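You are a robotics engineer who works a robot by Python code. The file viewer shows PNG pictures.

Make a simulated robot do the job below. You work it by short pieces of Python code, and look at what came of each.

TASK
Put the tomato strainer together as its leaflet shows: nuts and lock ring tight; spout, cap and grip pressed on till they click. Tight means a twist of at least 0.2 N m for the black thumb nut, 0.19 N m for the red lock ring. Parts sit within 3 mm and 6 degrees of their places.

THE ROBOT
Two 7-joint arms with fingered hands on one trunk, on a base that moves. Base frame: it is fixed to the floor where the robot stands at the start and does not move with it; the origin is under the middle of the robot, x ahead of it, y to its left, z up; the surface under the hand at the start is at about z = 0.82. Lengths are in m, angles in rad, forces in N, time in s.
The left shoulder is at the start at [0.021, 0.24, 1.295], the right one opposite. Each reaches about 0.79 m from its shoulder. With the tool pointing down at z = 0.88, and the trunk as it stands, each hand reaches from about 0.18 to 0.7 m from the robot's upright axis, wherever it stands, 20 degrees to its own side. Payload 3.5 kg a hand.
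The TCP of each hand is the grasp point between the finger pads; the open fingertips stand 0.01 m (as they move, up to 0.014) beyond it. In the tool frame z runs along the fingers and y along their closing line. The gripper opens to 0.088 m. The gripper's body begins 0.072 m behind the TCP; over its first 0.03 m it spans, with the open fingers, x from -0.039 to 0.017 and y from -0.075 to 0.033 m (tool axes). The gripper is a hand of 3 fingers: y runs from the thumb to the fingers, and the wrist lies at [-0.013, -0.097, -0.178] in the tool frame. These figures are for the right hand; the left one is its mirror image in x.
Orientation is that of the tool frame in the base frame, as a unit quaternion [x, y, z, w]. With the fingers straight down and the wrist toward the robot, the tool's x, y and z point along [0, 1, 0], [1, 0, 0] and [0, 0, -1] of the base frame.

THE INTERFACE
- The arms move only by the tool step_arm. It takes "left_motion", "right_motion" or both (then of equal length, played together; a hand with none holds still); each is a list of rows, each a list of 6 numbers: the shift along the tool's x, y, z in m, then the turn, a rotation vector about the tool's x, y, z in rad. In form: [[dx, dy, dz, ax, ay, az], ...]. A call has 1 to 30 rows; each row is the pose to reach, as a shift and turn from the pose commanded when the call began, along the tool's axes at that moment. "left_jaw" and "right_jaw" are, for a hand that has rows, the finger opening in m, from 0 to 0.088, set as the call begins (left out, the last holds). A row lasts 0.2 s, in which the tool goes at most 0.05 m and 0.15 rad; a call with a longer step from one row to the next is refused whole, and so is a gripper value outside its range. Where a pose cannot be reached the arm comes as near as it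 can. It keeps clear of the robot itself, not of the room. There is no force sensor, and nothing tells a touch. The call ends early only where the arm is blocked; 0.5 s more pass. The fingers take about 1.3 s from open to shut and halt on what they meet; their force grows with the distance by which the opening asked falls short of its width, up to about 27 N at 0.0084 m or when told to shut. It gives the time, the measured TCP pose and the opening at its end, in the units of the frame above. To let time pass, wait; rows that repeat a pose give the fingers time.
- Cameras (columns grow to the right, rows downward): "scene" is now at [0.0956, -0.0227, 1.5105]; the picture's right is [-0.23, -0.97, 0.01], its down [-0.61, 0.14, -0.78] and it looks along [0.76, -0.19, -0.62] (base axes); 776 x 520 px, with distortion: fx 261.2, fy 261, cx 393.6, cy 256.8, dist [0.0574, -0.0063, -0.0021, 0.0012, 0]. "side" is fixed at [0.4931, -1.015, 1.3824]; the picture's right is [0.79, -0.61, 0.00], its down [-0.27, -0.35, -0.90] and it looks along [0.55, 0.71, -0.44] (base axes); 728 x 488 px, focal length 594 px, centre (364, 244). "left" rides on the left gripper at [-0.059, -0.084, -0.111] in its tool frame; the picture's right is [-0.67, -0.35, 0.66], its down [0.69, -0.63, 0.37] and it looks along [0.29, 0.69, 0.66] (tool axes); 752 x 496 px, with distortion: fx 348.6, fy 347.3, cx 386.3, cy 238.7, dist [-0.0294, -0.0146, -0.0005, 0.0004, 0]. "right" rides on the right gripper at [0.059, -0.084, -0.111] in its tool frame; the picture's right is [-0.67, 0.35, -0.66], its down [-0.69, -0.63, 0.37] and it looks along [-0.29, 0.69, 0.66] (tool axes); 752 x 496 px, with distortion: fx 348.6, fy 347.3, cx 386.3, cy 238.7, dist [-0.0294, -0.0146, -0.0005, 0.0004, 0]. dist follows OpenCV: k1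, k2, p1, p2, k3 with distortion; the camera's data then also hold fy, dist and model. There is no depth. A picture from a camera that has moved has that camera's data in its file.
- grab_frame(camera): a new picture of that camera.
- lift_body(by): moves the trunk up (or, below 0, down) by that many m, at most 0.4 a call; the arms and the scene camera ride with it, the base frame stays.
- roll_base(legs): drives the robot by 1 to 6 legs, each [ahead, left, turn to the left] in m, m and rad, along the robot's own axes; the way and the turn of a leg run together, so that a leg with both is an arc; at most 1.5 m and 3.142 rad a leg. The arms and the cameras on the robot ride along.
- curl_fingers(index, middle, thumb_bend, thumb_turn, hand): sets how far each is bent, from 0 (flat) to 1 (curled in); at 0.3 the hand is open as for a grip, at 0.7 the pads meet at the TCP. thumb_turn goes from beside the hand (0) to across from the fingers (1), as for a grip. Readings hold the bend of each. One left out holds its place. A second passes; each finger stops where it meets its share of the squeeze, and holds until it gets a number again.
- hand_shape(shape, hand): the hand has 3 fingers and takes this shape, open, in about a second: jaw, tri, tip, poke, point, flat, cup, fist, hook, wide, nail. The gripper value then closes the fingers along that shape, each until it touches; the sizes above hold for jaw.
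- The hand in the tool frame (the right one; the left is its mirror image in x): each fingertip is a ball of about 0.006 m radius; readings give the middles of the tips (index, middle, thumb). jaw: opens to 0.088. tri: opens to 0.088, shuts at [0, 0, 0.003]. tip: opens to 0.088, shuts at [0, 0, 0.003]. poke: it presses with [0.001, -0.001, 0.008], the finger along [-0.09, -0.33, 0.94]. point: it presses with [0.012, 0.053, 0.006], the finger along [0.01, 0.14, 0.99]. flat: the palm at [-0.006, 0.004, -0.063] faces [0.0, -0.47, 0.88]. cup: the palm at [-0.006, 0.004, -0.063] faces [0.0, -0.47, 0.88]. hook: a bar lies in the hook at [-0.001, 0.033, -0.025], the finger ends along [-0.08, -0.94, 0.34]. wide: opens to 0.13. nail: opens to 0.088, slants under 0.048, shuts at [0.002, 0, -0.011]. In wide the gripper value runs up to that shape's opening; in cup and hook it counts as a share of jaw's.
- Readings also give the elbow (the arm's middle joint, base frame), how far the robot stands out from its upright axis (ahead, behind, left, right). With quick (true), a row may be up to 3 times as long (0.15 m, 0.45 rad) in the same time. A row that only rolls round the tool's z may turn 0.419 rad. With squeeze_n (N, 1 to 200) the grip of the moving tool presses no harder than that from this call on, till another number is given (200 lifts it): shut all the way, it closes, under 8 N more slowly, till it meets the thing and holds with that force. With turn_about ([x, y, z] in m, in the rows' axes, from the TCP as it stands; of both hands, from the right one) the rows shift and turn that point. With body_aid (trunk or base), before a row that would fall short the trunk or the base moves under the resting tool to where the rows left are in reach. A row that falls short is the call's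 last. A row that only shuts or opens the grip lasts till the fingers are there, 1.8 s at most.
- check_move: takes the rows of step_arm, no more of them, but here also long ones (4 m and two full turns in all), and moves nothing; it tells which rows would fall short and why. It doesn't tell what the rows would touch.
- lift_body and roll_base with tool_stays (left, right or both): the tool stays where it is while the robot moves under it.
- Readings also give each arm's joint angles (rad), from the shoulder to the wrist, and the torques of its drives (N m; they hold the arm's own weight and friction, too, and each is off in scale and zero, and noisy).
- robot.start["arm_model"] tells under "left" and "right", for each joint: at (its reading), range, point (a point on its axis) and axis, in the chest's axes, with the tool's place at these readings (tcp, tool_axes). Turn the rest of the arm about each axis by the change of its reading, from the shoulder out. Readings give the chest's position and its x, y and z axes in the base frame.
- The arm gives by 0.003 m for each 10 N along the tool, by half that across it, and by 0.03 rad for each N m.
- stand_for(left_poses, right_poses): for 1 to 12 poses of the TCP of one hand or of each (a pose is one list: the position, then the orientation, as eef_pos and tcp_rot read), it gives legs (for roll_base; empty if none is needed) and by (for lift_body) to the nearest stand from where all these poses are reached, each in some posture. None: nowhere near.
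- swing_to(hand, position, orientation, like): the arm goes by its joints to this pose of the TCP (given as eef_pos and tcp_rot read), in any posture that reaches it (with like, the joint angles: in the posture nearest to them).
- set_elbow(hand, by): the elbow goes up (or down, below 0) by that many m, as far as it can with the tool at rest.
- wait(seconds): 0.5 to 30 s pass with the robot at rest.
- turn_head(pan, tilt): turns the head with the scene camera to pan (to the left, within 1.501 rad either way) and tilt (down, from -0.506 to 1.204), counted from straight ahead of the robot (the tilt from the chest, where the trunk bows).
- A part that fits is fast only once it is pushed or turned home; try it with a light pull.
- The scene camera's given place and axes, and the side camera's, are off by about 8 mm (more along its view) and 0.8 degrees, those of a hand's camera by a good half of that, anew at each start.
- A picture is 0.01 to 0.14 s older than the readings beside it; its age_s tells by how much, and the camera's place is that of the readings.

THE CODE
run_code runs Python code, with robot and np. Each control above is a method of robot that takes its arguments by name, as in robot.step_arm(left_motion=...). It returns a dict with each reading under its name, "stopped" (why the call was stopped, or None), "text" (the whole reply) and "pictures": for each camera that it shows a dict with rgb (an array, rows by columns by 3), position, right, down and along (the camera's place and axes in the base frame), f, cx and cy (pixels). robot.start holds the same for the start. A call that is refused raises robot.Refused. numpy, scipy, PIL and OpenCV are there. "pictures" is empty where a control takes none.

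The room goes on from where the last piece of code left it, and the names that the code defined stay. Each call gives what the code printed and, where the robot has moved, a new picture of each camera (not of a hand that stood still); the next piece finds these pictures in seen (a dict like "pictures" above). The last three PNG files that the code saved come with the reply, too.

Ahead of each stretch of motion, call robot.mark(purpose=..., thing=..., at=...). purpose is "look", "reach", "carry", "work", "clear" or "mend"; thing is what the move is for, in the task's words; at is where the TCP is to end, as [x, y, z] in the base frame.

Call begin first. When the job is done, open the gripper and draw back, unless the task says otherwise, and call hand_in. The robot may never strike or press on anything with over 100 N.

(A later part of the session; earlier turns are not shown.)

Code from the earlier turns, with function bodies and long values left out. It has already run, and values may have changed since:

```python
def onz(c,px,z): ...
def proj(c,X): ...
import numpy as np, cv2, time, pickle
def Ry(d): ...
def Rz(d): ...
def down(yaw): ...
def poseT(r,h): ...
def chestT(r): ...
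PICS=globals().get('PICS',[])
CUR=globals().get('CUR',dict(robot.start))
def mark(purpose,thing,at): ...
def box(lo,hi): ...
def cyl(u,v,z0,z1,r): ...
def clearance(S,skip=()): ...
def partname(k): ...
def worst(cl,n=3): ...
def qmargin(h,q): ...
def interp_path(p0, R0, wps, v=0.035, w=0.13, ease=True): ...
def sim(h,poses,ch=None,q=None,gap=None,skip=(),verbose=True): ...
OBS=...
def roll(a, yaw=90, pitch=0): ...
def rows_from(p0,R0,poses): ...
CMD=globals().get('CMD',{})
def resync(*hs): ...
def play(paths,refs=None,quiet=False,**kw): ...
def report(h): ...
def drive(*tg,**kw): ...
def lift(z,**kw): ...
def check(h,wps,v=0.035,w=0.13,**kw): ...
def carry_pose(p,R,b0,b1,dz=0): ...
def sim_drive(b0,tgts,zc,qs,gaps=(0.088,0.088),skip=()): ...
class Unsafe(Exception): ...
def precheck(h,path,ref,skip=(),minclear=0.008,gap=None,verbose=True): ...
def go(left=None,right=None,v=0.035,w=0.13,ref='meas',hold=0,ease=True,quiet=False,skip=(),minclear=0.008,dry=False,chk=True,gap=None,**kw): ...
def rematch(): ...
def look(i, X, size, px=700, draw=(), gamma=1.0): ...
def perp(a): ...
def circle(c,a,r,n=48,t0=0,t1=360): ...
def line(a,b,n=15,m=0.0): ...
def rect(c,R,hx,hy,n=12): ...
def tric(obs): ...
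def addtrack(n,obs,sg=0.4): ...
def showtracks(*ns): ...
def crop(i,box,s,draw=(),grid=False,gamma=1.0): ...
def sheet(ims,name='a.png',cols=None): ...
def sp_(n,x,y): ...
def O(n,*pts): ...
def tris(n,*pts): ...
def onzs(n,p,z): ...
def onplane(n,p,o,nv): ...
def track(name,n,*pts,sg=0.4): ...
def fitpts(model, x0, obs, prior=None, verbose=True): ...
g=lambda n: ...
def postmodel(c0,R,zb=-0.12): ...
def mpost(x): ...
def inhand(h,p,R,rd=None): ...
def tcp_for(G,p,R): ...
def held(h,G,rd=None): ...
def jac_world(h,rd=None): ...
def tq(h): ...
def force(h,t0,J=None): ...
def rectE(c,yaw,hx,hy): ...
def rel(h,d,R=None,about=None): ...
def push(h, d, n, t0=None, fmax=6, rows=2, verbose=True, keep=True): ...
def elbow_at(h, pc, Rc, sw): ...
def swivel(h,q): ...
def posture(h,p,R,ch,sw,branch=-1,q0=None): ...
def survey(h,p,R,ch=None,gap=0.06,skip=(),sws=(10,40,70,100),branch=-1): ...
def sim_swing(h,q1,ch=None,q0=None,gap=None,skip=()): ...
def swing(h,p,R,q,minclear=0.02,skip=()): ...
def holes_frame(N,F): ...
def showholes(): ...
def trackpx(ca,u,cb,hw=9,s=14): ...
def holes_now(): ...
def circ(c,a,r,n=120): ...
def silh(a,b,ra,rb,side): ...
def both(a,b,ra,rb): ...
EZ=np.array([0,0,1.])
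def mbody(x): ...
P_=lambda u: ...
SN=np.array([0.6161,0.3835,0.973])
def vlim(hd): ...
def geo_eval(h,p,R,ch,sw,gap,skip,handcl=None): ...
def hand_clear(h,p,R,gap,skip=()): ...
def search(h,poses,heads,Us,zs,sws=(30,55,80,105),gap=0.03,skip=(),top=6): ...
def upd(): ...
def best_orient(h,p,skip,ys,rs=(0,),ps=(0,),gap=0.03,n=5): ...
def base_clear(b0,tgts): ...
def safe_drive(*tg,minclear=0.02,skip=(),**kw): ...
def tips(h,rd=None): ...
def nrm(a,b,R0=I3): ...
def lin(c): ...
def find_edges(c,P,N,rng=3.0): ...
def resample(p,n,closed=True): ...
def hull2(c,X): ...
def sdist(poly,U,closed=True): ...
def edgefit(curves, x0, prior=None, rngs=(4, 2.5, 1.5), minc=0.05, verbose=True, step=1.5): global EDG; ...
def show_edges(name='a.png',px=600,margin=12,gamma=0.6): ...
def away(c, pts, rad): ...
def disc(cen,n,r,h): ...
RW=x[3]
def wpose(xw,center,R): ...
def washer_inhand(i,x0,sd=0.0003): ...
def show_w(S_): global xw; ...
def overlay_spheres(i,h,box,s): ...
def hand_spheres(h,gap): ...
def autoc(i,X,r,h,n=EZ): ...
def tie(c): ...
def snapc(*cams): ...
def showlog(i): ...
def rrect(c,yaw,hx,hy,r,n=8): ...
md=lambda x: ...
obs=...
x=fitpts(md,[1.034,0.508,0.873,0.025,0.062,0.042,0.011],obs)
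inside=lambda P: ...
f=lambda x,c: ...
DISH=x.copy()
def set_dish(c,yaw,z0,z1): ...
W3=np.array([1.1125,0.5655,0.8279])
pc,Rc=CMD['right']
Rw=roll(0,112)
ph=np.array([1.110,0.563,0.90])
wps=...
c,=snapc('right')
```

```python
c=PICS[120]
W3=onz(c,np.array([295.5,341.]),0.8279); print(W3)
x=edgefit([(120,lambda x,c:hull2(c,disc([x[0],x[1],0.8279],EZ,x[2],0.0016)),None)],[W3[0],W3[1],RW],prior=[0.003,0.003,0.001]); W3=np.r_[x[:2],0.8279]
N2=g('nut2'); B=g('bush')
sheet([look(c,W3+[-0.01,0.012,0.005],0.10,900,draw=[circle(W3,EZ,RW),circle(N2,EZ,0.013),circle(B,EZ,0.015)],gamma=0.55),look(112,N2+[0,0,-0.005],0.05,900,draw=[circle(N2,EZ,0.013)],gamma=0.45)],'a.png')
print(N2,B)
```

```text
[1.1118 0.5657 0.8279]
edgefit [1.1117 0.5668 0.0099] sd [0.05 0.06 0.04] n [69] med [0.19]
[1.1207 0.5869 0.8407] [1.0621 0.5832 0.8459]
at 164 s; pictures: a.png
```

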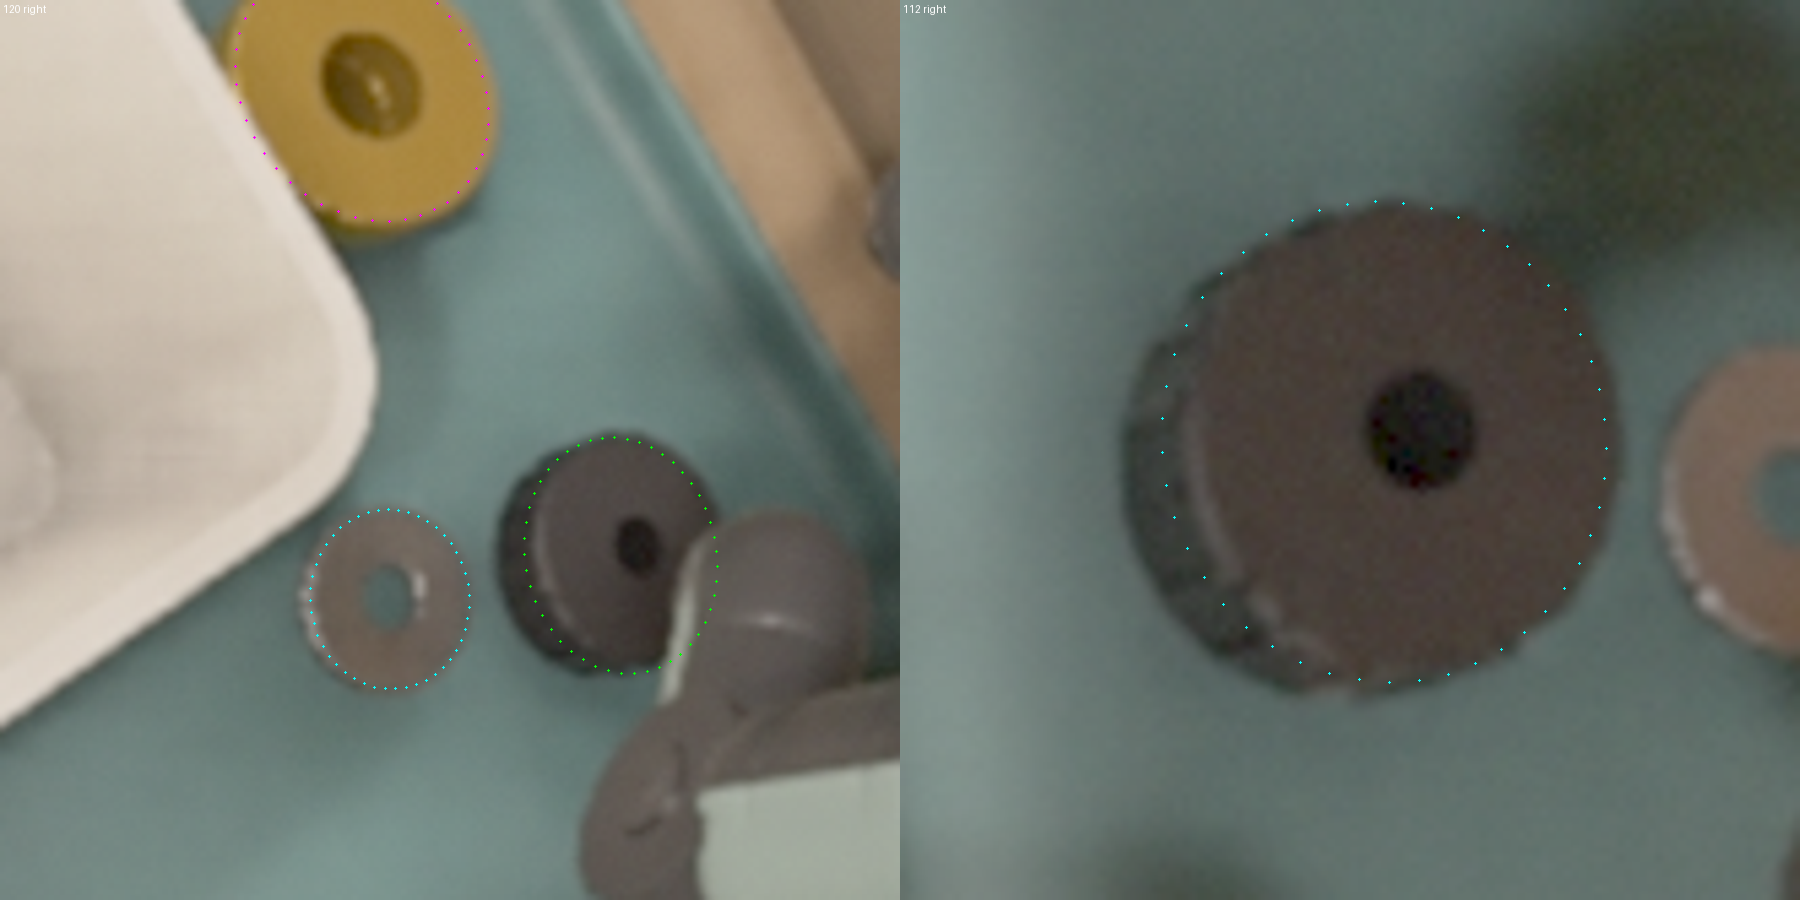

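```python
OBS['nut2']=cyl(1.1215,0.588,0.82,0.8407,0.0127)
p,R=poseT(CUR,'right'); pc,Rc=CMD['right']
Rw=roll(2.5,121)
print(Rw[:,2]@down(121)[:,0])
tg=W3-Rw@[0.0005,0,-0.006]; print(tg, worst(hand_clear('right',tg,Rw,0.027,('tray','table')),4))
tg1=tg+Rw@[0.0015,0,0]+[0,0,0.0]; tg1[2]=0.8275
off=pc-p; off[2]=0
go(right=[(tg1+off+[0,0,0.03],Rw),(tg1+off,Rw)],ref='cmd',v=0.015,w=0.08,skip=('tray','table'),minclear=0.0)
def wlook(x0):
    c,=snapc('right'); p,R=poseT(CUR,'right')
    x=edgefit([(c['id'],lambda x,c:hull2(c,disc([x[0],x[1],0.8279],EZ,0.0099,0.0016)),away(c,tips('right'),0.009))],x0[:2],prior=[0.003,0.003])
    print('tcp',p,'cmd',CMD['right'][0],'washer in tool',R.T@(np.r_[x,0.8279]-p),'tips',CUR['right_fingertips'])
    show_edges('b.png',700,50); return np.r_[x,0.8279]
Wn=wlook(W3)
```

```text
-0.04361938736533599
[1.1124 0.5672 0.8219] nut2/finger 2 pusher/wrist 2 bush/finger 6 pusherB/thumb 21
right n 6 err 0.0000 margin j1 0.54 | q [-0.54  0.24  1.61  1.34  1.35 -1.35 -0.42] elb [1.103 0.204 1.008] | nut2/finger 2 pusher/wrist 4 bush/finger 5 dishC0/thumb 20
right t 165.6 [1.1116 0.5658 0.8273] dp [-0.8  1.  -0.2] dr [-0. -1. -4.] gap 0.0272 elb [1.102 0.202 1.008] q [-0.54  0.24  1.61  1.34  1.34 -1.35 -0.42] chz 1.241
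pics [('right', 121)]
edgefit [1.1125 0.5672] sd [0.06 0.07] n [58] med [0.48]
tcp [1.113  0.5661 0.8274] cmd [1.1124 0.5648 0.8275] washer in tool [-0.0002  0.0013 -0.0005] tips [[0.0012, 0.0204, -0.0102], [-0.0077, -0.0031, -0.0393], [0.0011, -0.0201, -0.0115]]
at 166 s; pictures: scene, right, side, b.png
```

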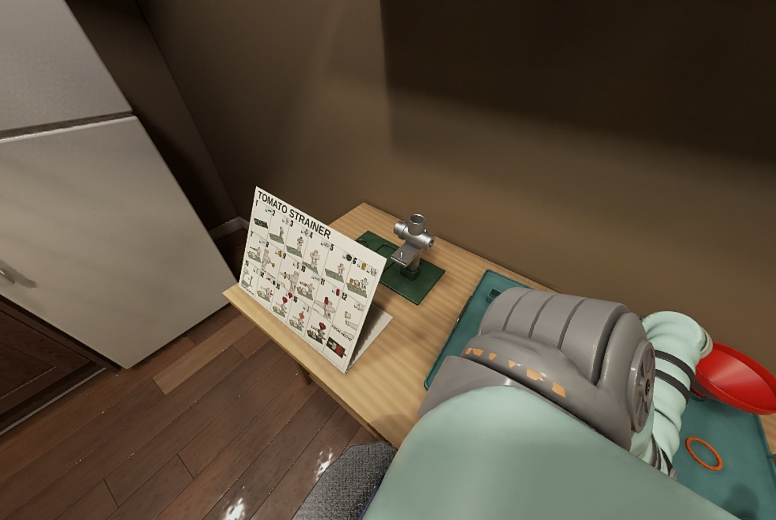

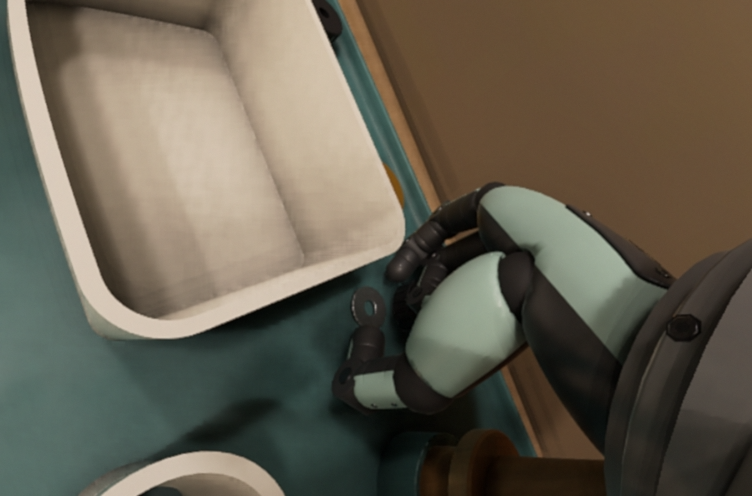

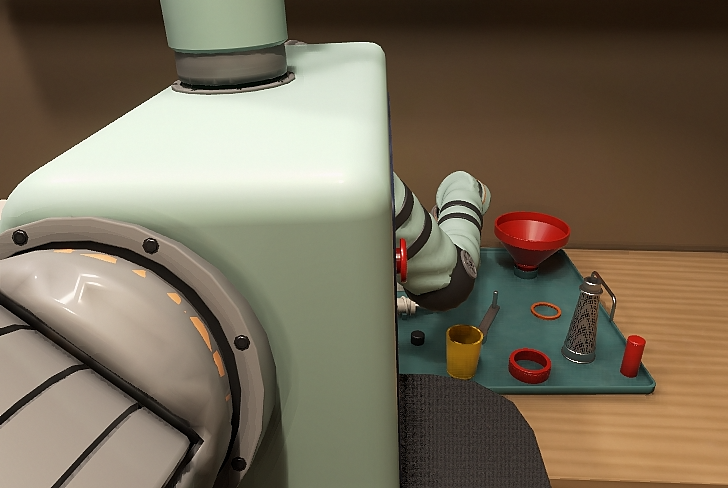

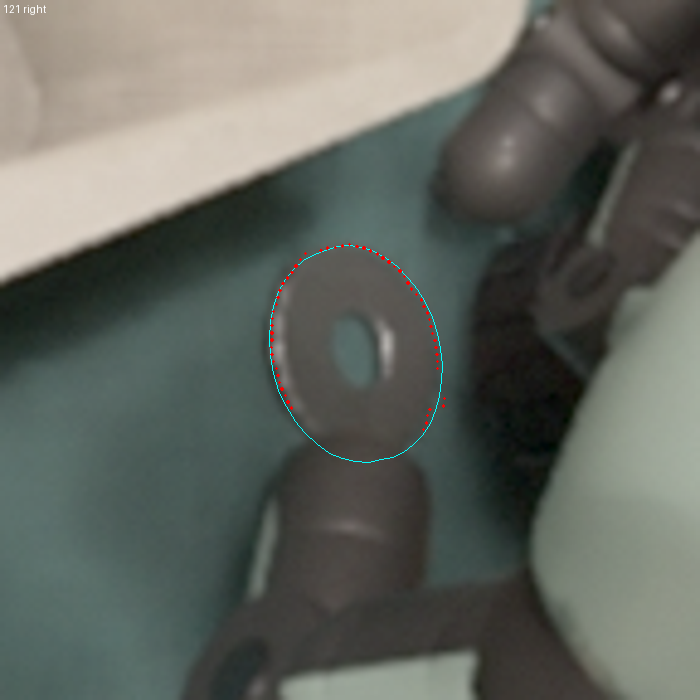

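```python
pc,Rc=CMD['right']; d=Rc@[-0.0009,0.0018,0]
go(right=[(pc+[d[0],d[1],-0.0035],Rc)],ref='cmd',v=0.002,chk=False)
t0=tq('right')
push('right',[0,0,-0.005],4,t0,fmax=1.9,rows=1,keep=False)
Wn=wlook(Wn)
```

```text
right t 166.8 [1.1122 0.5661 0.8234] dp [-0.1 -0.7 -0.6] dr [ 1. -2. -6.] gap 0.0272 elb [1.101 0.205 1.007] q [-0.54  0.25  1.61  1.32  1.34 -1.33 -0.43] chz 1.241
0 moved [-0.8  1.6  0.2] F [ 0.2 -2.   1.5] gap 0.0272
1 moved [-0.8  2.7 -2.1] F [-0.4 -1.  -0.1] gap 0.0276
2 moved [-1.6  1.9 -1.2] F [ 0.  -2.7 -1.1] gap 0.0275
3 moved [-1.7  2.4 -1.2] F [-0.6 -1.  -4.8] gap 0.0275
pics [('right', 122)]
edgefit [1.1113 0.5666] sd [0.05 0.07] n [64] med [0.59]
tcp [1.111  0.5676 0.8208] cmd [1.1122 0.5668 0.819 ] washer in tool [-0.0001 -0.0009 -0.0071] tips [[0.0015, 0.0196, -0.0113], [-0.0073, -0.0033, -0.0398], [0.0011, -0.0201, -0.0115]]
at 170 s; pictures: scene, right, side, b.png
```

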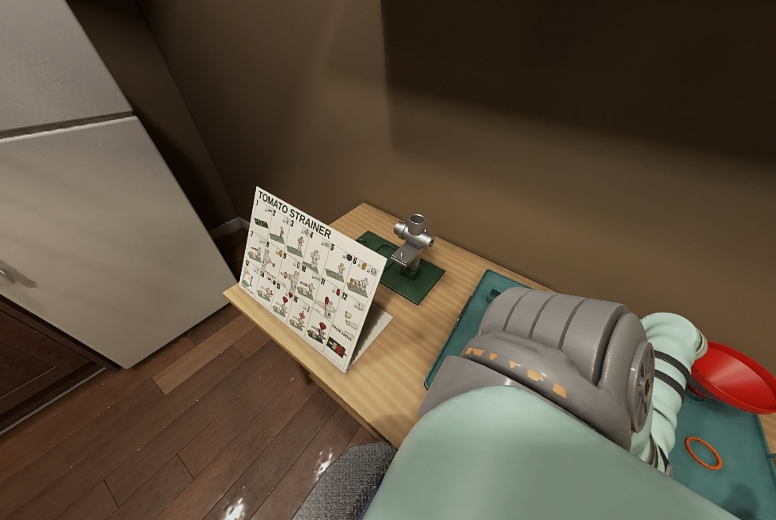

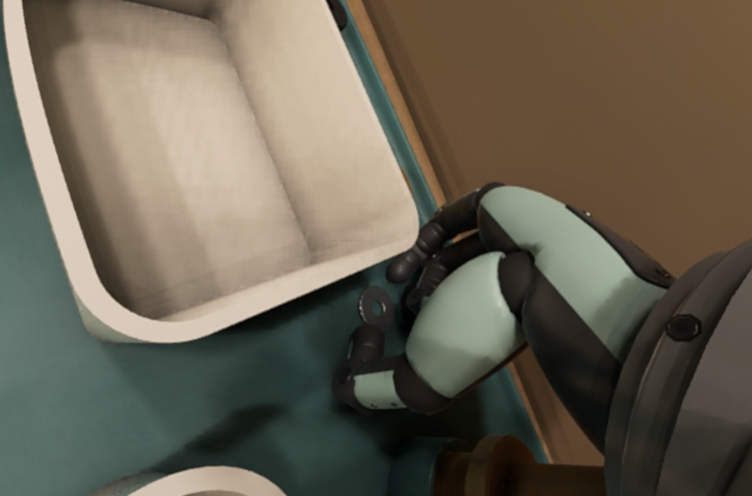

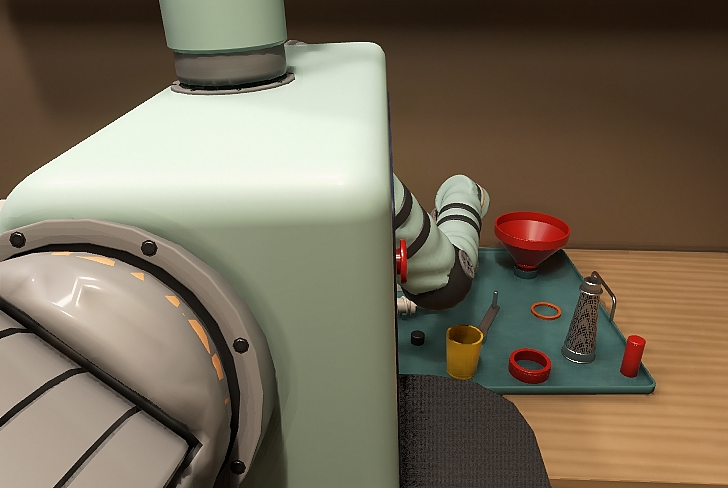

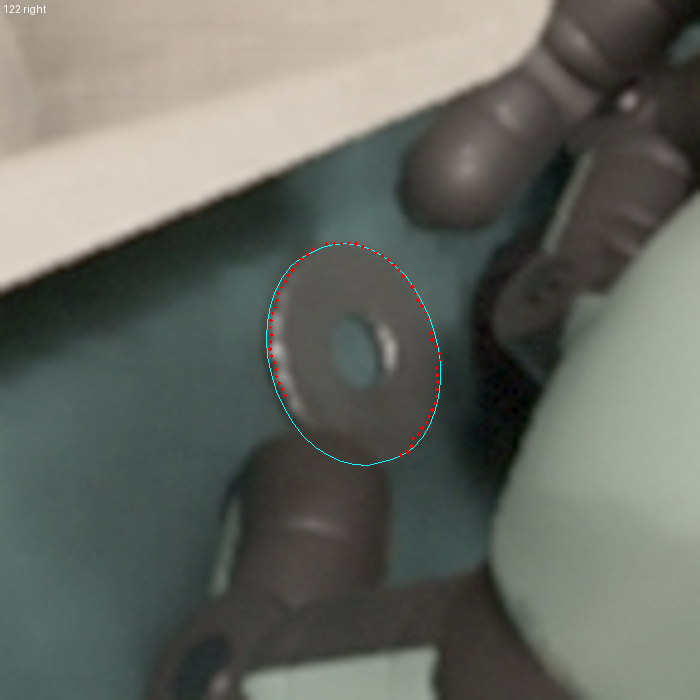

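```python
pc,Rc=CMD['right']
play({'right':[(pc+[0,0,0.0015],Rc)]*6},right_jaw=0.0,squeeze_n=5)
print(CUR['right_fingertips'], force('right',t0))
c,=snapc('right')
sheet([crop(i,(335,262,415,352),6,gamma=0.5) for i in(93,116,c['id'])],'a.png',3)
```

```text
right t 171.2 [1.1112 0.5683 0.8217] dp [-1.1  1.5  1.2] dr [ 3. -1. -6.] gap 0.0143 elb [1.099 0.205 1.01 ] q [-0.53  0.26  1.61  1.31  1.34 -1.32 -0.44] chz 1.242
[[0.0032, 0.0119, -0.011], [-0.0075, -0.0036, -0.0449], [0.0019, -0.0143, -0.0119]] [ 0.0921 -2.4562 -1.5691]
pics [('right', 123)]
at 172 s; pictures: scene, right, side, a.png
```

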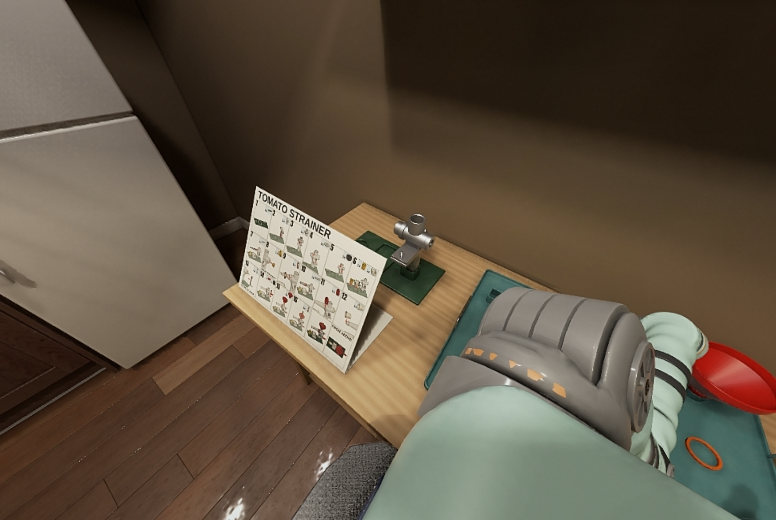

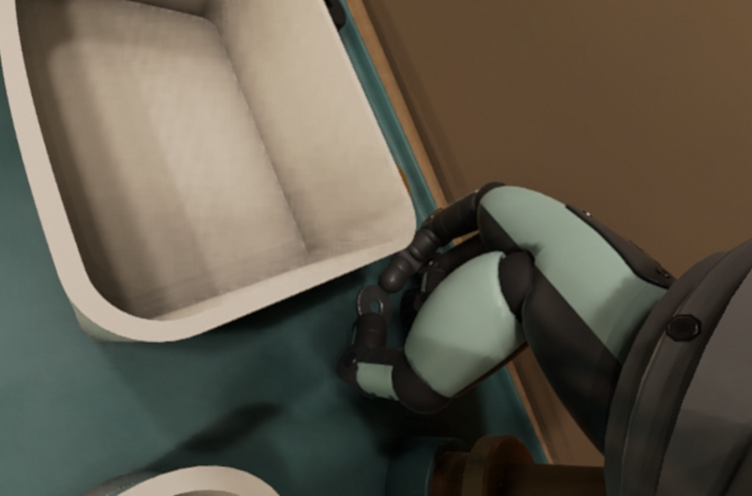

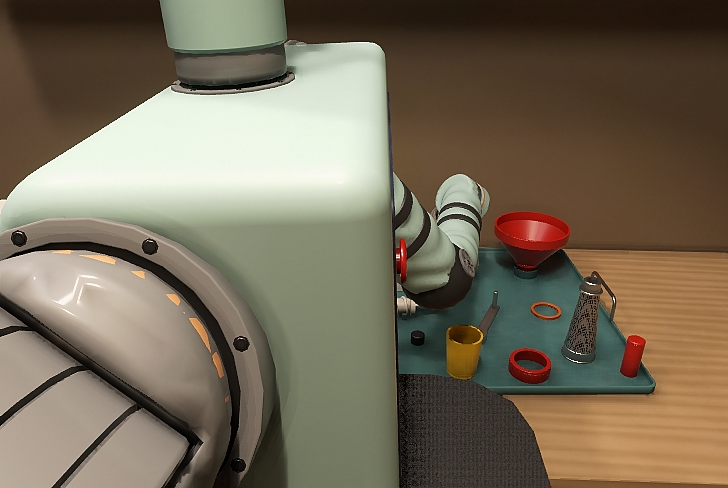

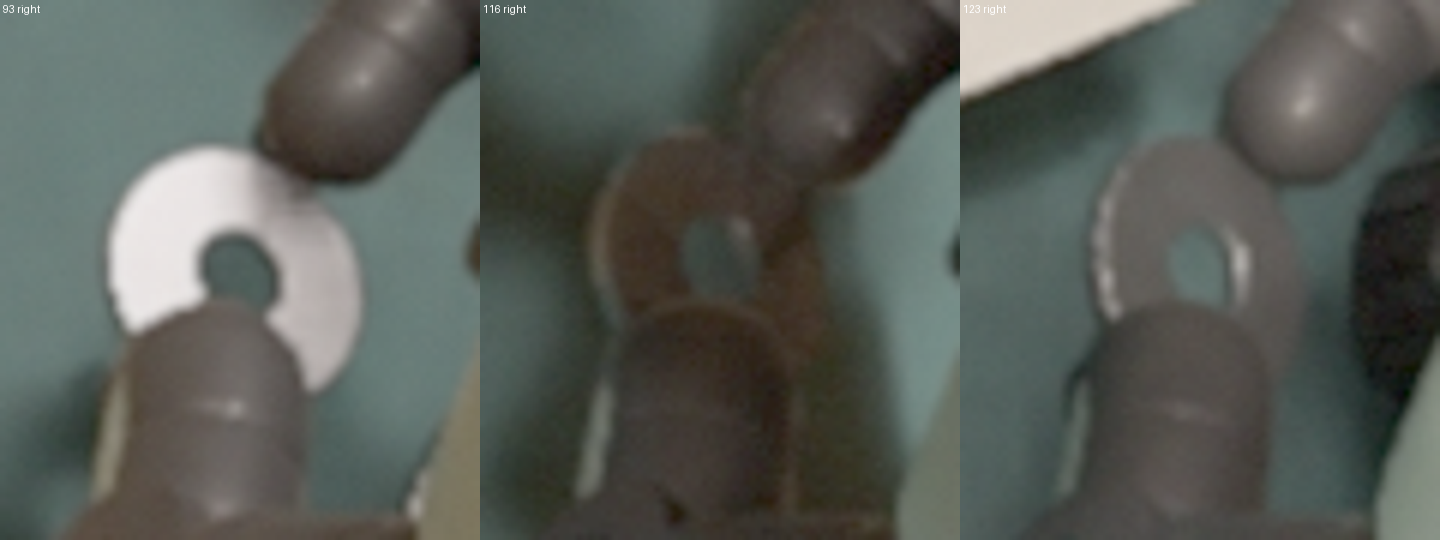

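```python
pc,Rc=CMD['right']
play({'right':[(pc+[0,0,0.001],Rc)]*7},squeeze_n=7)
print(CUR['right_fingertips'], force('right',t0))
c,=snapc('right')
sheet([crop(i,(335,262,415,352),6,gamma=0.5) for i in(93,123,c['id'])],'a.png',3)
```

```text
right t 173.0 [1.1105 0.5679 0.822 ] dp [-1.8  1.   0.5] dr [-0. -1. -6.] gap 0.0139 elb [1.102 0.209 1.007] q [-0.53  0.25  1.61  1.31  1.34 -1.32 -0.44] chz 1.242
[[0.0023, 0.0123, -0.0108], [-0.0076, -0.0023, -0.0477], [0.0023, -0.0152, -0.0104]] [-0.3336 -0.9987 -0.643 ]
pics [('right', 124)]
at 173 s; pictures: scene, side, a.png
```

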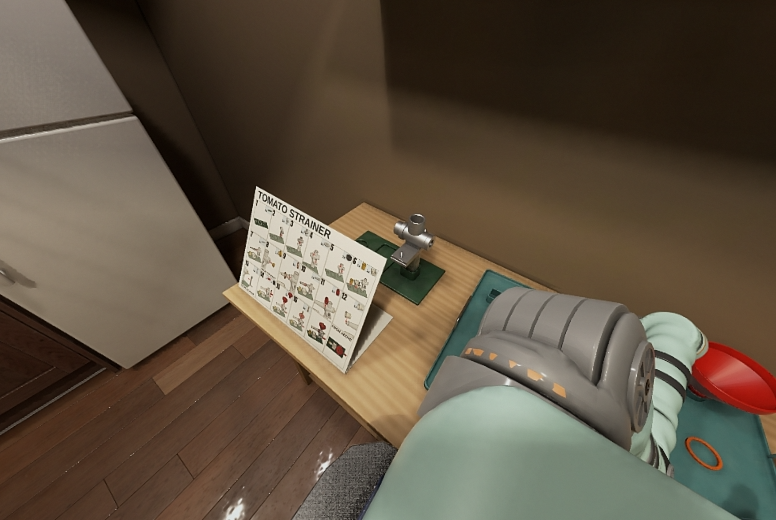

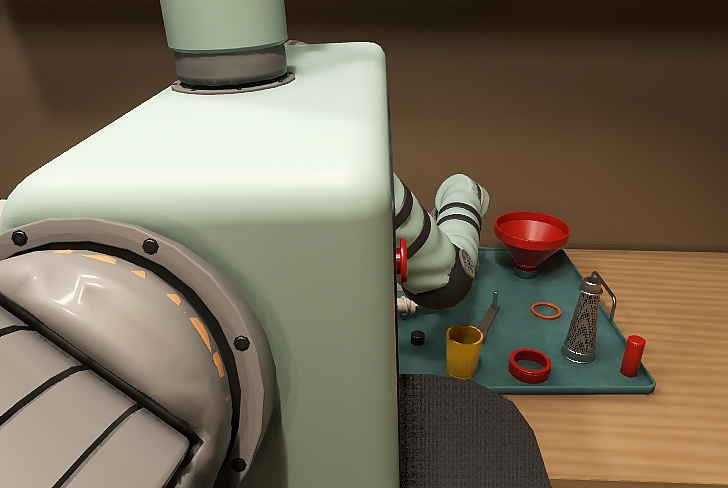

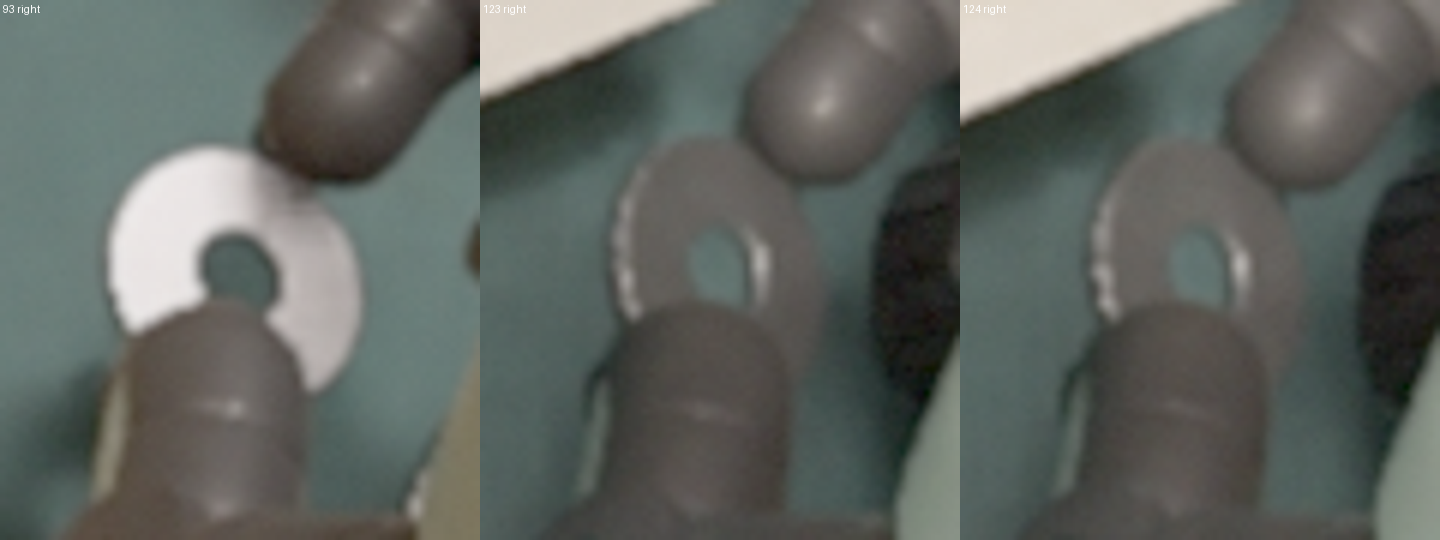

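```python
pc,Rc=CMD['right']
play({'right':[(pc+[0,0,0.0012],Rc)]*8})
print(CUR['right_fingertips'], force('right',t0))
c,=snapc('right')
sheet([crop(i,(335,262,415,352),6,gamma=0.5) for i in(93,124,c['id'])],'a.png',3)
```

```text
right t 174.7 [1.1111 0.5681 0.8224] dp [-1.2  1.3 -0.3] dr [-0. -1. -6.] gap 0.0138 elb [1.102 0.208 1.009] q [-0.54  0.25  1.61  1.31  1.34 -1.32 -0.44] chz 1.242
[[0.0023, 0.0123, -0.0108], [-0.0076, -0.0023, -0.0477], [0.0023, -0.0152, -0.0104]] [ 0.0719 -0.9706  0.0692]
pics [('right', 125)]
at 175 s; pictures: scene, side, a.png
```

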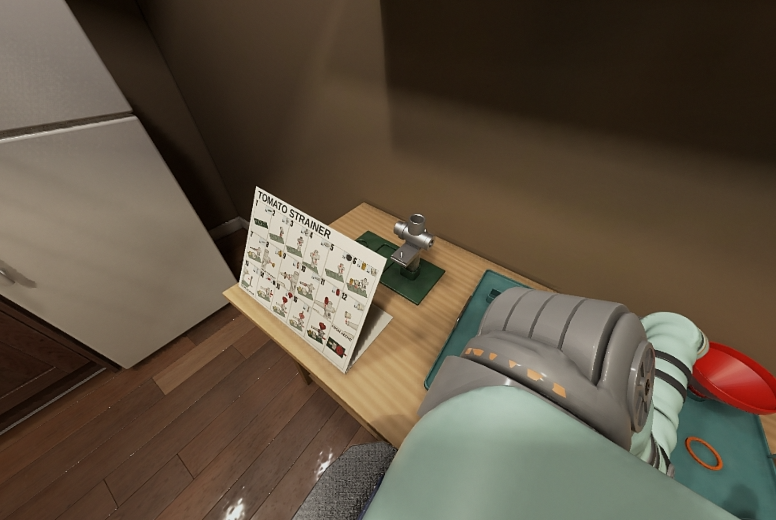

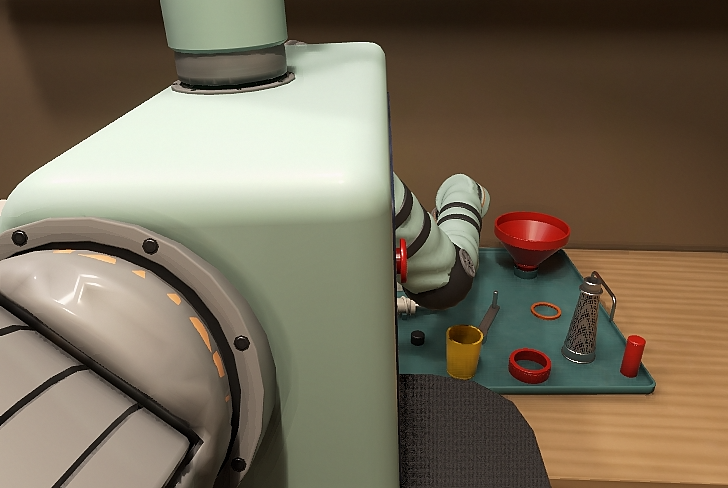

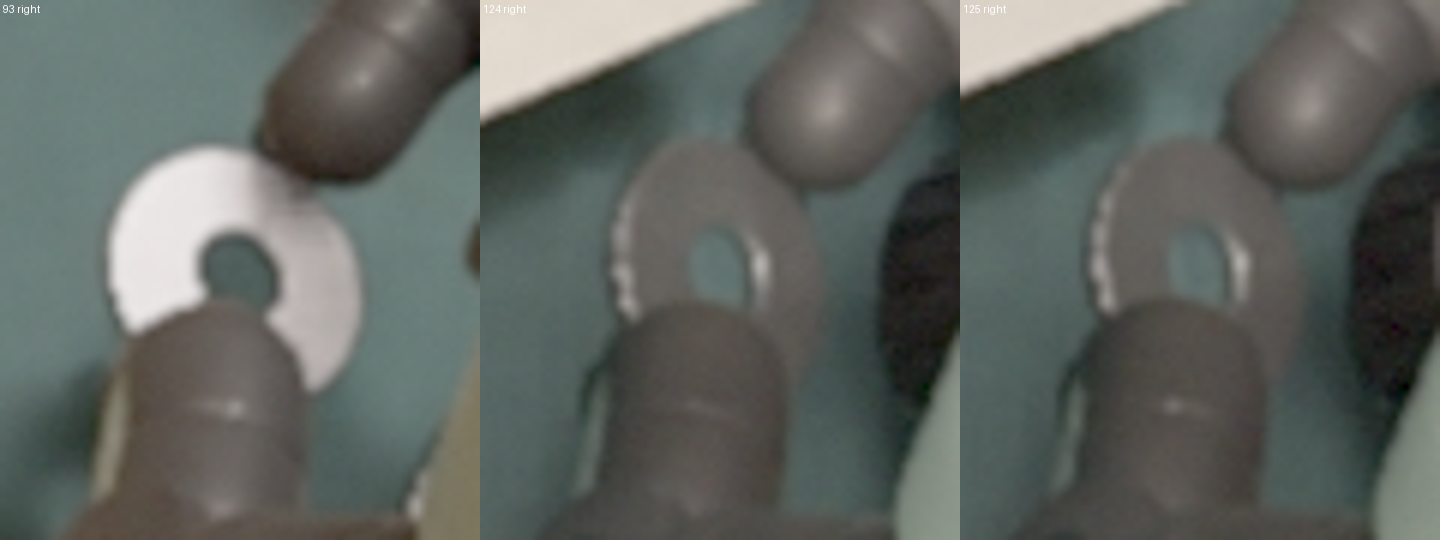

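```python
pc,Rc=CMD['right']
play({'right':[(pc+[0,0,0.0025],Rc)]+[(pc+[0,0,0.005],Rc)]*11})
print(CUR['right_fingertips'], force('right',t0))
c,=snapc('right')
sheet([crop(i,(335,262,415,352),6,gamma=0.5) for i in(93,125,c['id'])],'a.png',3)
```

```text
right t 177.2 [1.1103 0.5673 0.827 ] dp [-2.   0.5 -0.7] dr [-0. -1. -6.] gap 0.0125 elb [1.101 0.205 1.01 ] q [-0.54  0.25  1.6   1.33  1.34 -1.34 -0.42] chz 1.242
[[0.0021, 0.0119, -0.0098], [-0.0084, -0.0021, -0.0493], [0.0006, -0.0151, -0.0118]] [ 0.1221 -1.4497  0.9986]
pics [('right', 126)]
at 177 s; pictures: scene, right, side, a.png
```

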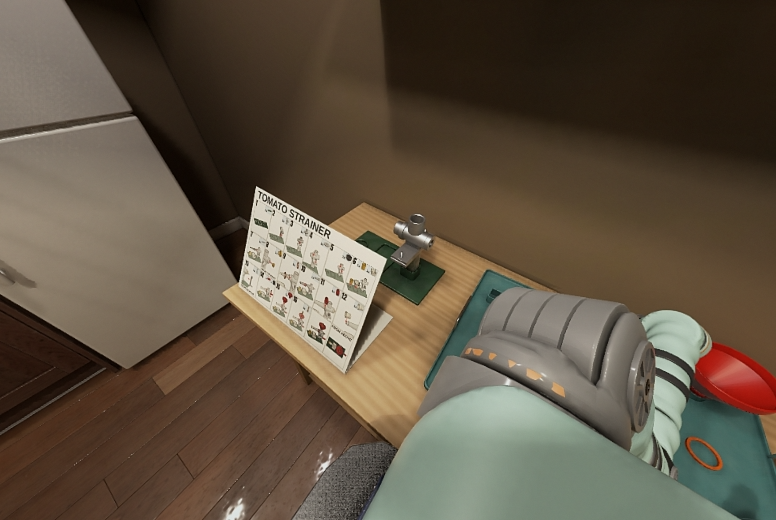

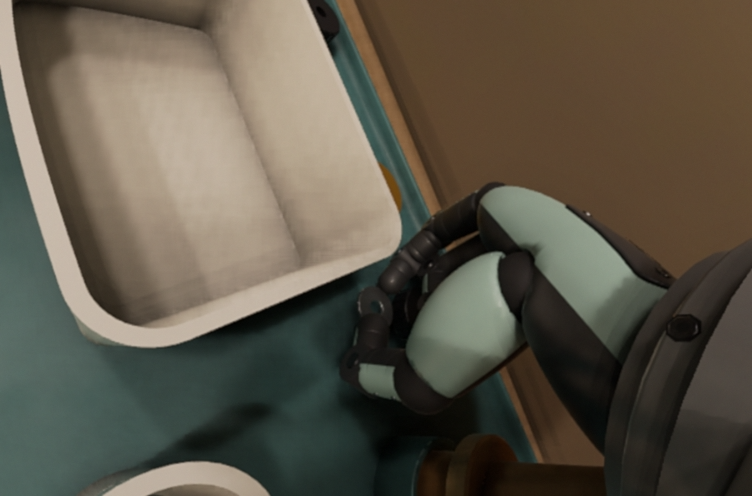

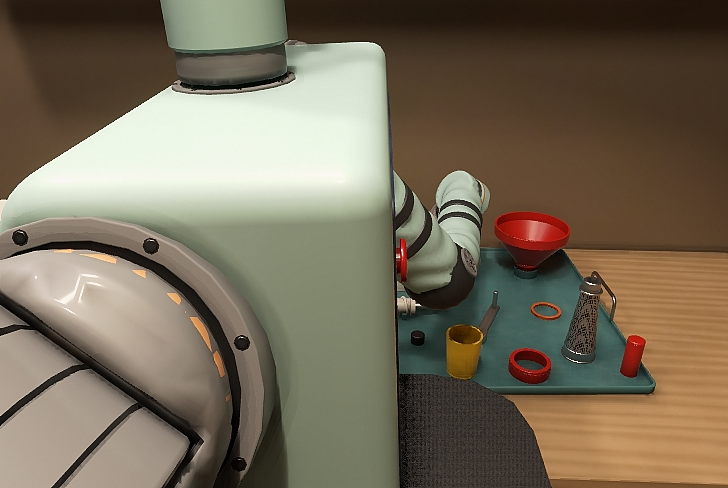

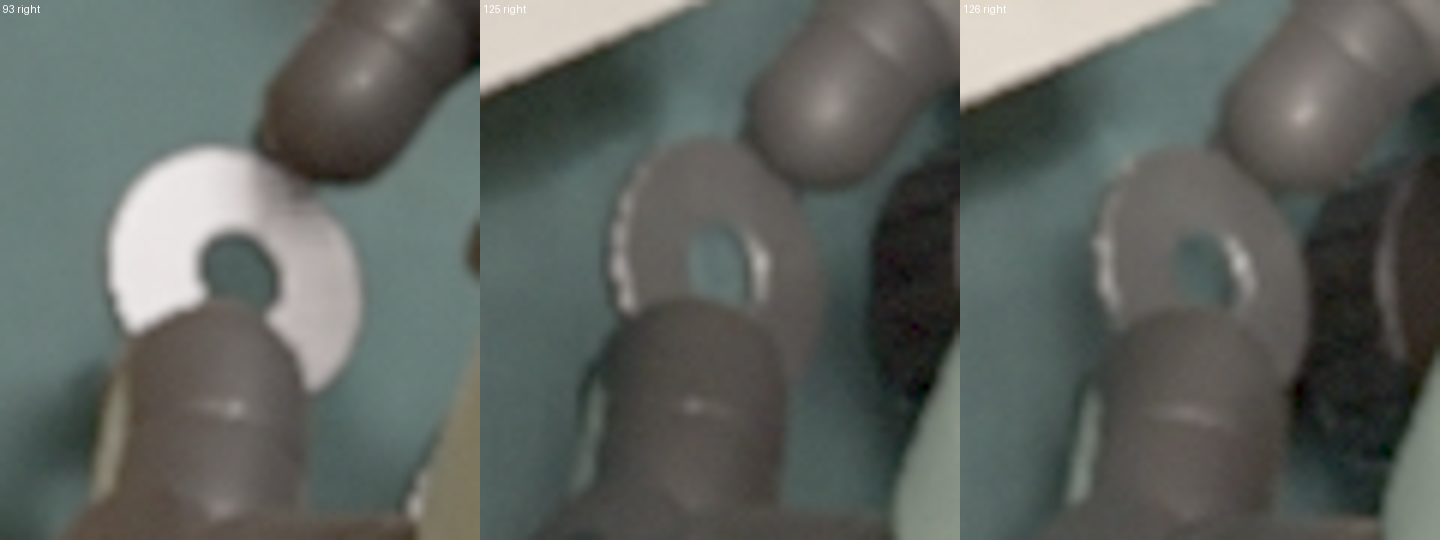

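```python
pc,Rc=CMD['right']
mark('carry','washer',SN+[0,0,-0.015])
play({'right':[(pc+[-0.0004*k,-0.0004*k,0.008*k],Rc) for k in range(1,8)]})
print(CUR['right_fingertips'])
c,=snapc('right')
sheet([crop(i,(335,262,415,352),6,gamma=0.5) for i in(93,126,c['id'])],'a.png',3)
```

```text
right t 179.0 [1.109  0.5639 0.8829] dp [-0.4 -0.1 -0.8] dr [ 4. -3.  4.] gap 0.0125 elb [1.122 0.204 1.022] q [-0.61  0.25  1.61  1.49  1.41 -1.47 -0.24] chz 1.242
[[0.0021, 0.0119, -0.0098], [-0.0084, -0.0021, -0.0493], [0.0017, -0.015, -0.0102]]
pics [('right', 127)]
at 179 s; pictures: scene, right, side, a.png
```

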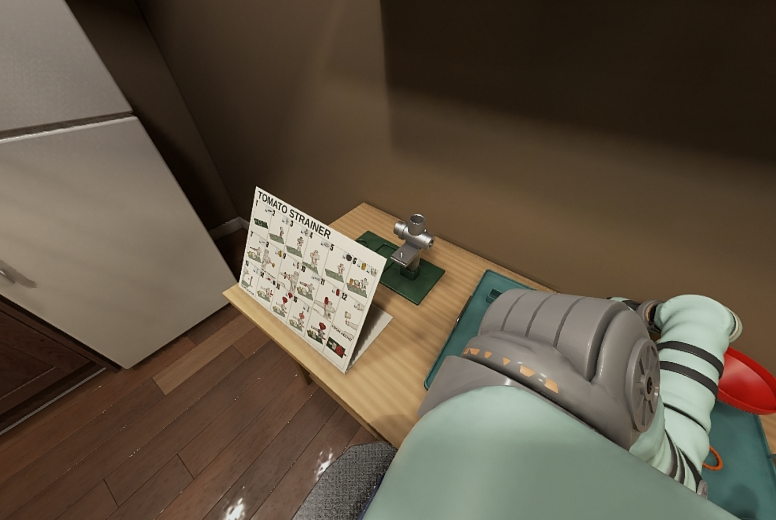

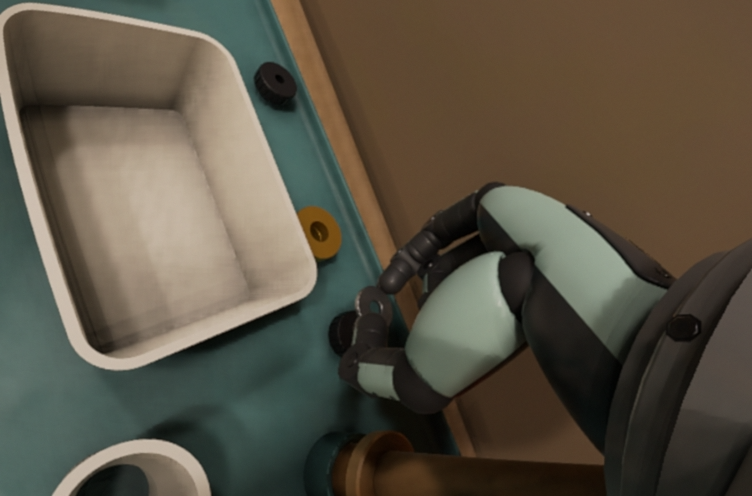

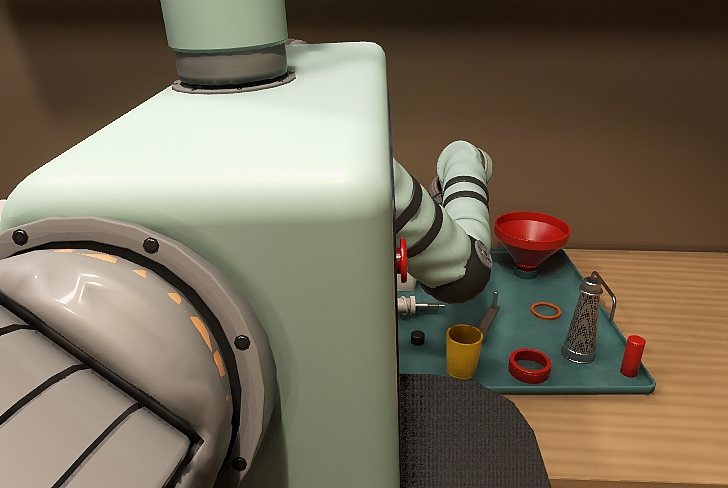

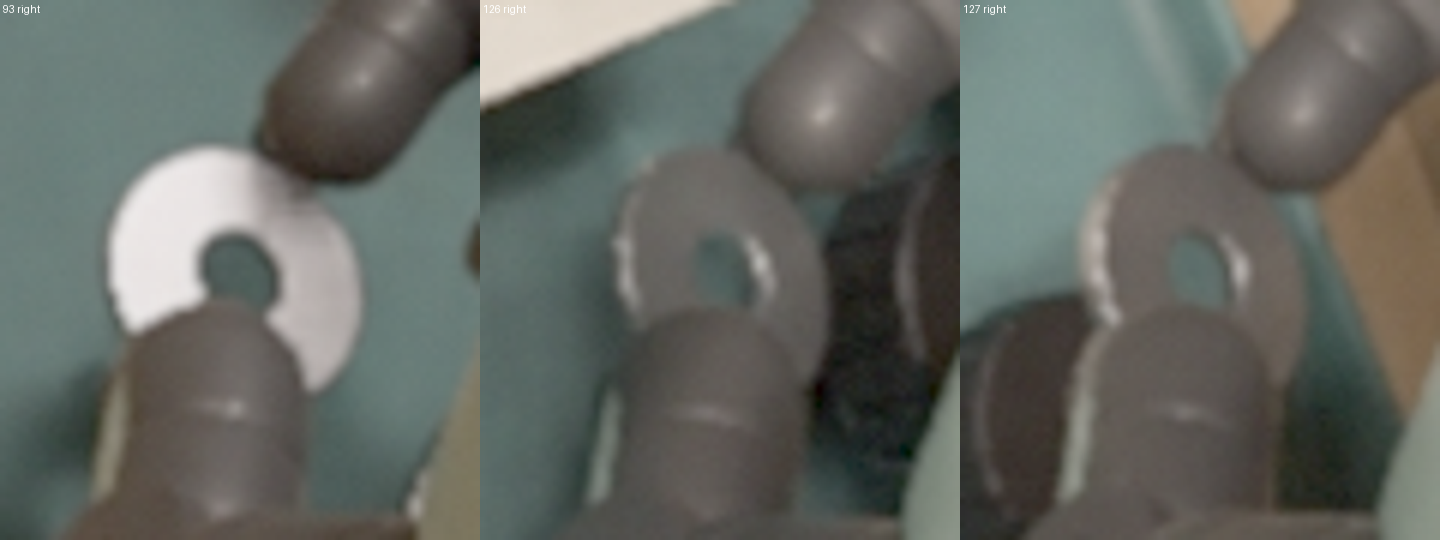

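```python
xw=washer_inhand(127,[0.002,-0.001,-0.0053,0.05,0.0,0.0035])
pc,Rc=CMD['right']
ph,Rh=wpose(xw,SN+[0,0,0.014],roll(0,180))
wps=[(pc+[-0.02,-0.01,0.025],roll(0,121)),(np.array([0.95,0.48,0.93]),roll(0,140)),(np.array([0.72,0.385,1.0]),roll(0,172)),(ph+[0.02,-0.003,0.022],Rh),(ph,Rh)]
go(right=wps,ref='cmd',v=0.028,w=0.10,minclear=0.002,skip=('tray',))
c,=snapc('right'); p,R=poseT(CUR,'right')
Wc=p+R@xw[:3]
sheet([look(c,Wc,0.07,800,draw=[circle(SN,EZ,0.003),circle(np.r_[SN[:2],0.9556],EZ,0.003),circle(Wc,EZ,RW)],gamma=0.7)],'a.png')
print(Wc,Wc-SN)
```

```text
edgefit [-0.0005  0.0013 -0.0002  0.0787  0.1207] sd [ 0.08  0.05  0.43 14.83 21.38] n [41] med [0.17]
[ 0.0012 -0.0006 -0.0064  0.0787  0.1207  0.0035]
right n 22 err 0.0000 margin j4 0.23 | q [-0.11  0.65  0.69  2.01  1.51 -1.88  0.38] elb [0.945 0.312 1.013] | hNeck/palm 19 hCollar/finger 22 pusher/palm 24 hTube/finger 25
right t 184.5 [0.6146 0.3825 0.978 ] dp [-0.9 -2.1 -2.6] dr [ 1. -3.  3.] gap 0.0124 elb [0.943 0.311 1.014] q [-0.11  0.65  0.69  2.02  1.51 -1.89  0.39] chz 1.242
pics [('right', 128)]
[0.6154 0.3812 0.9856] [-0.0007 -0.0023  0.0126]
at 185 s; pictures: scene, right, side, a.png
```

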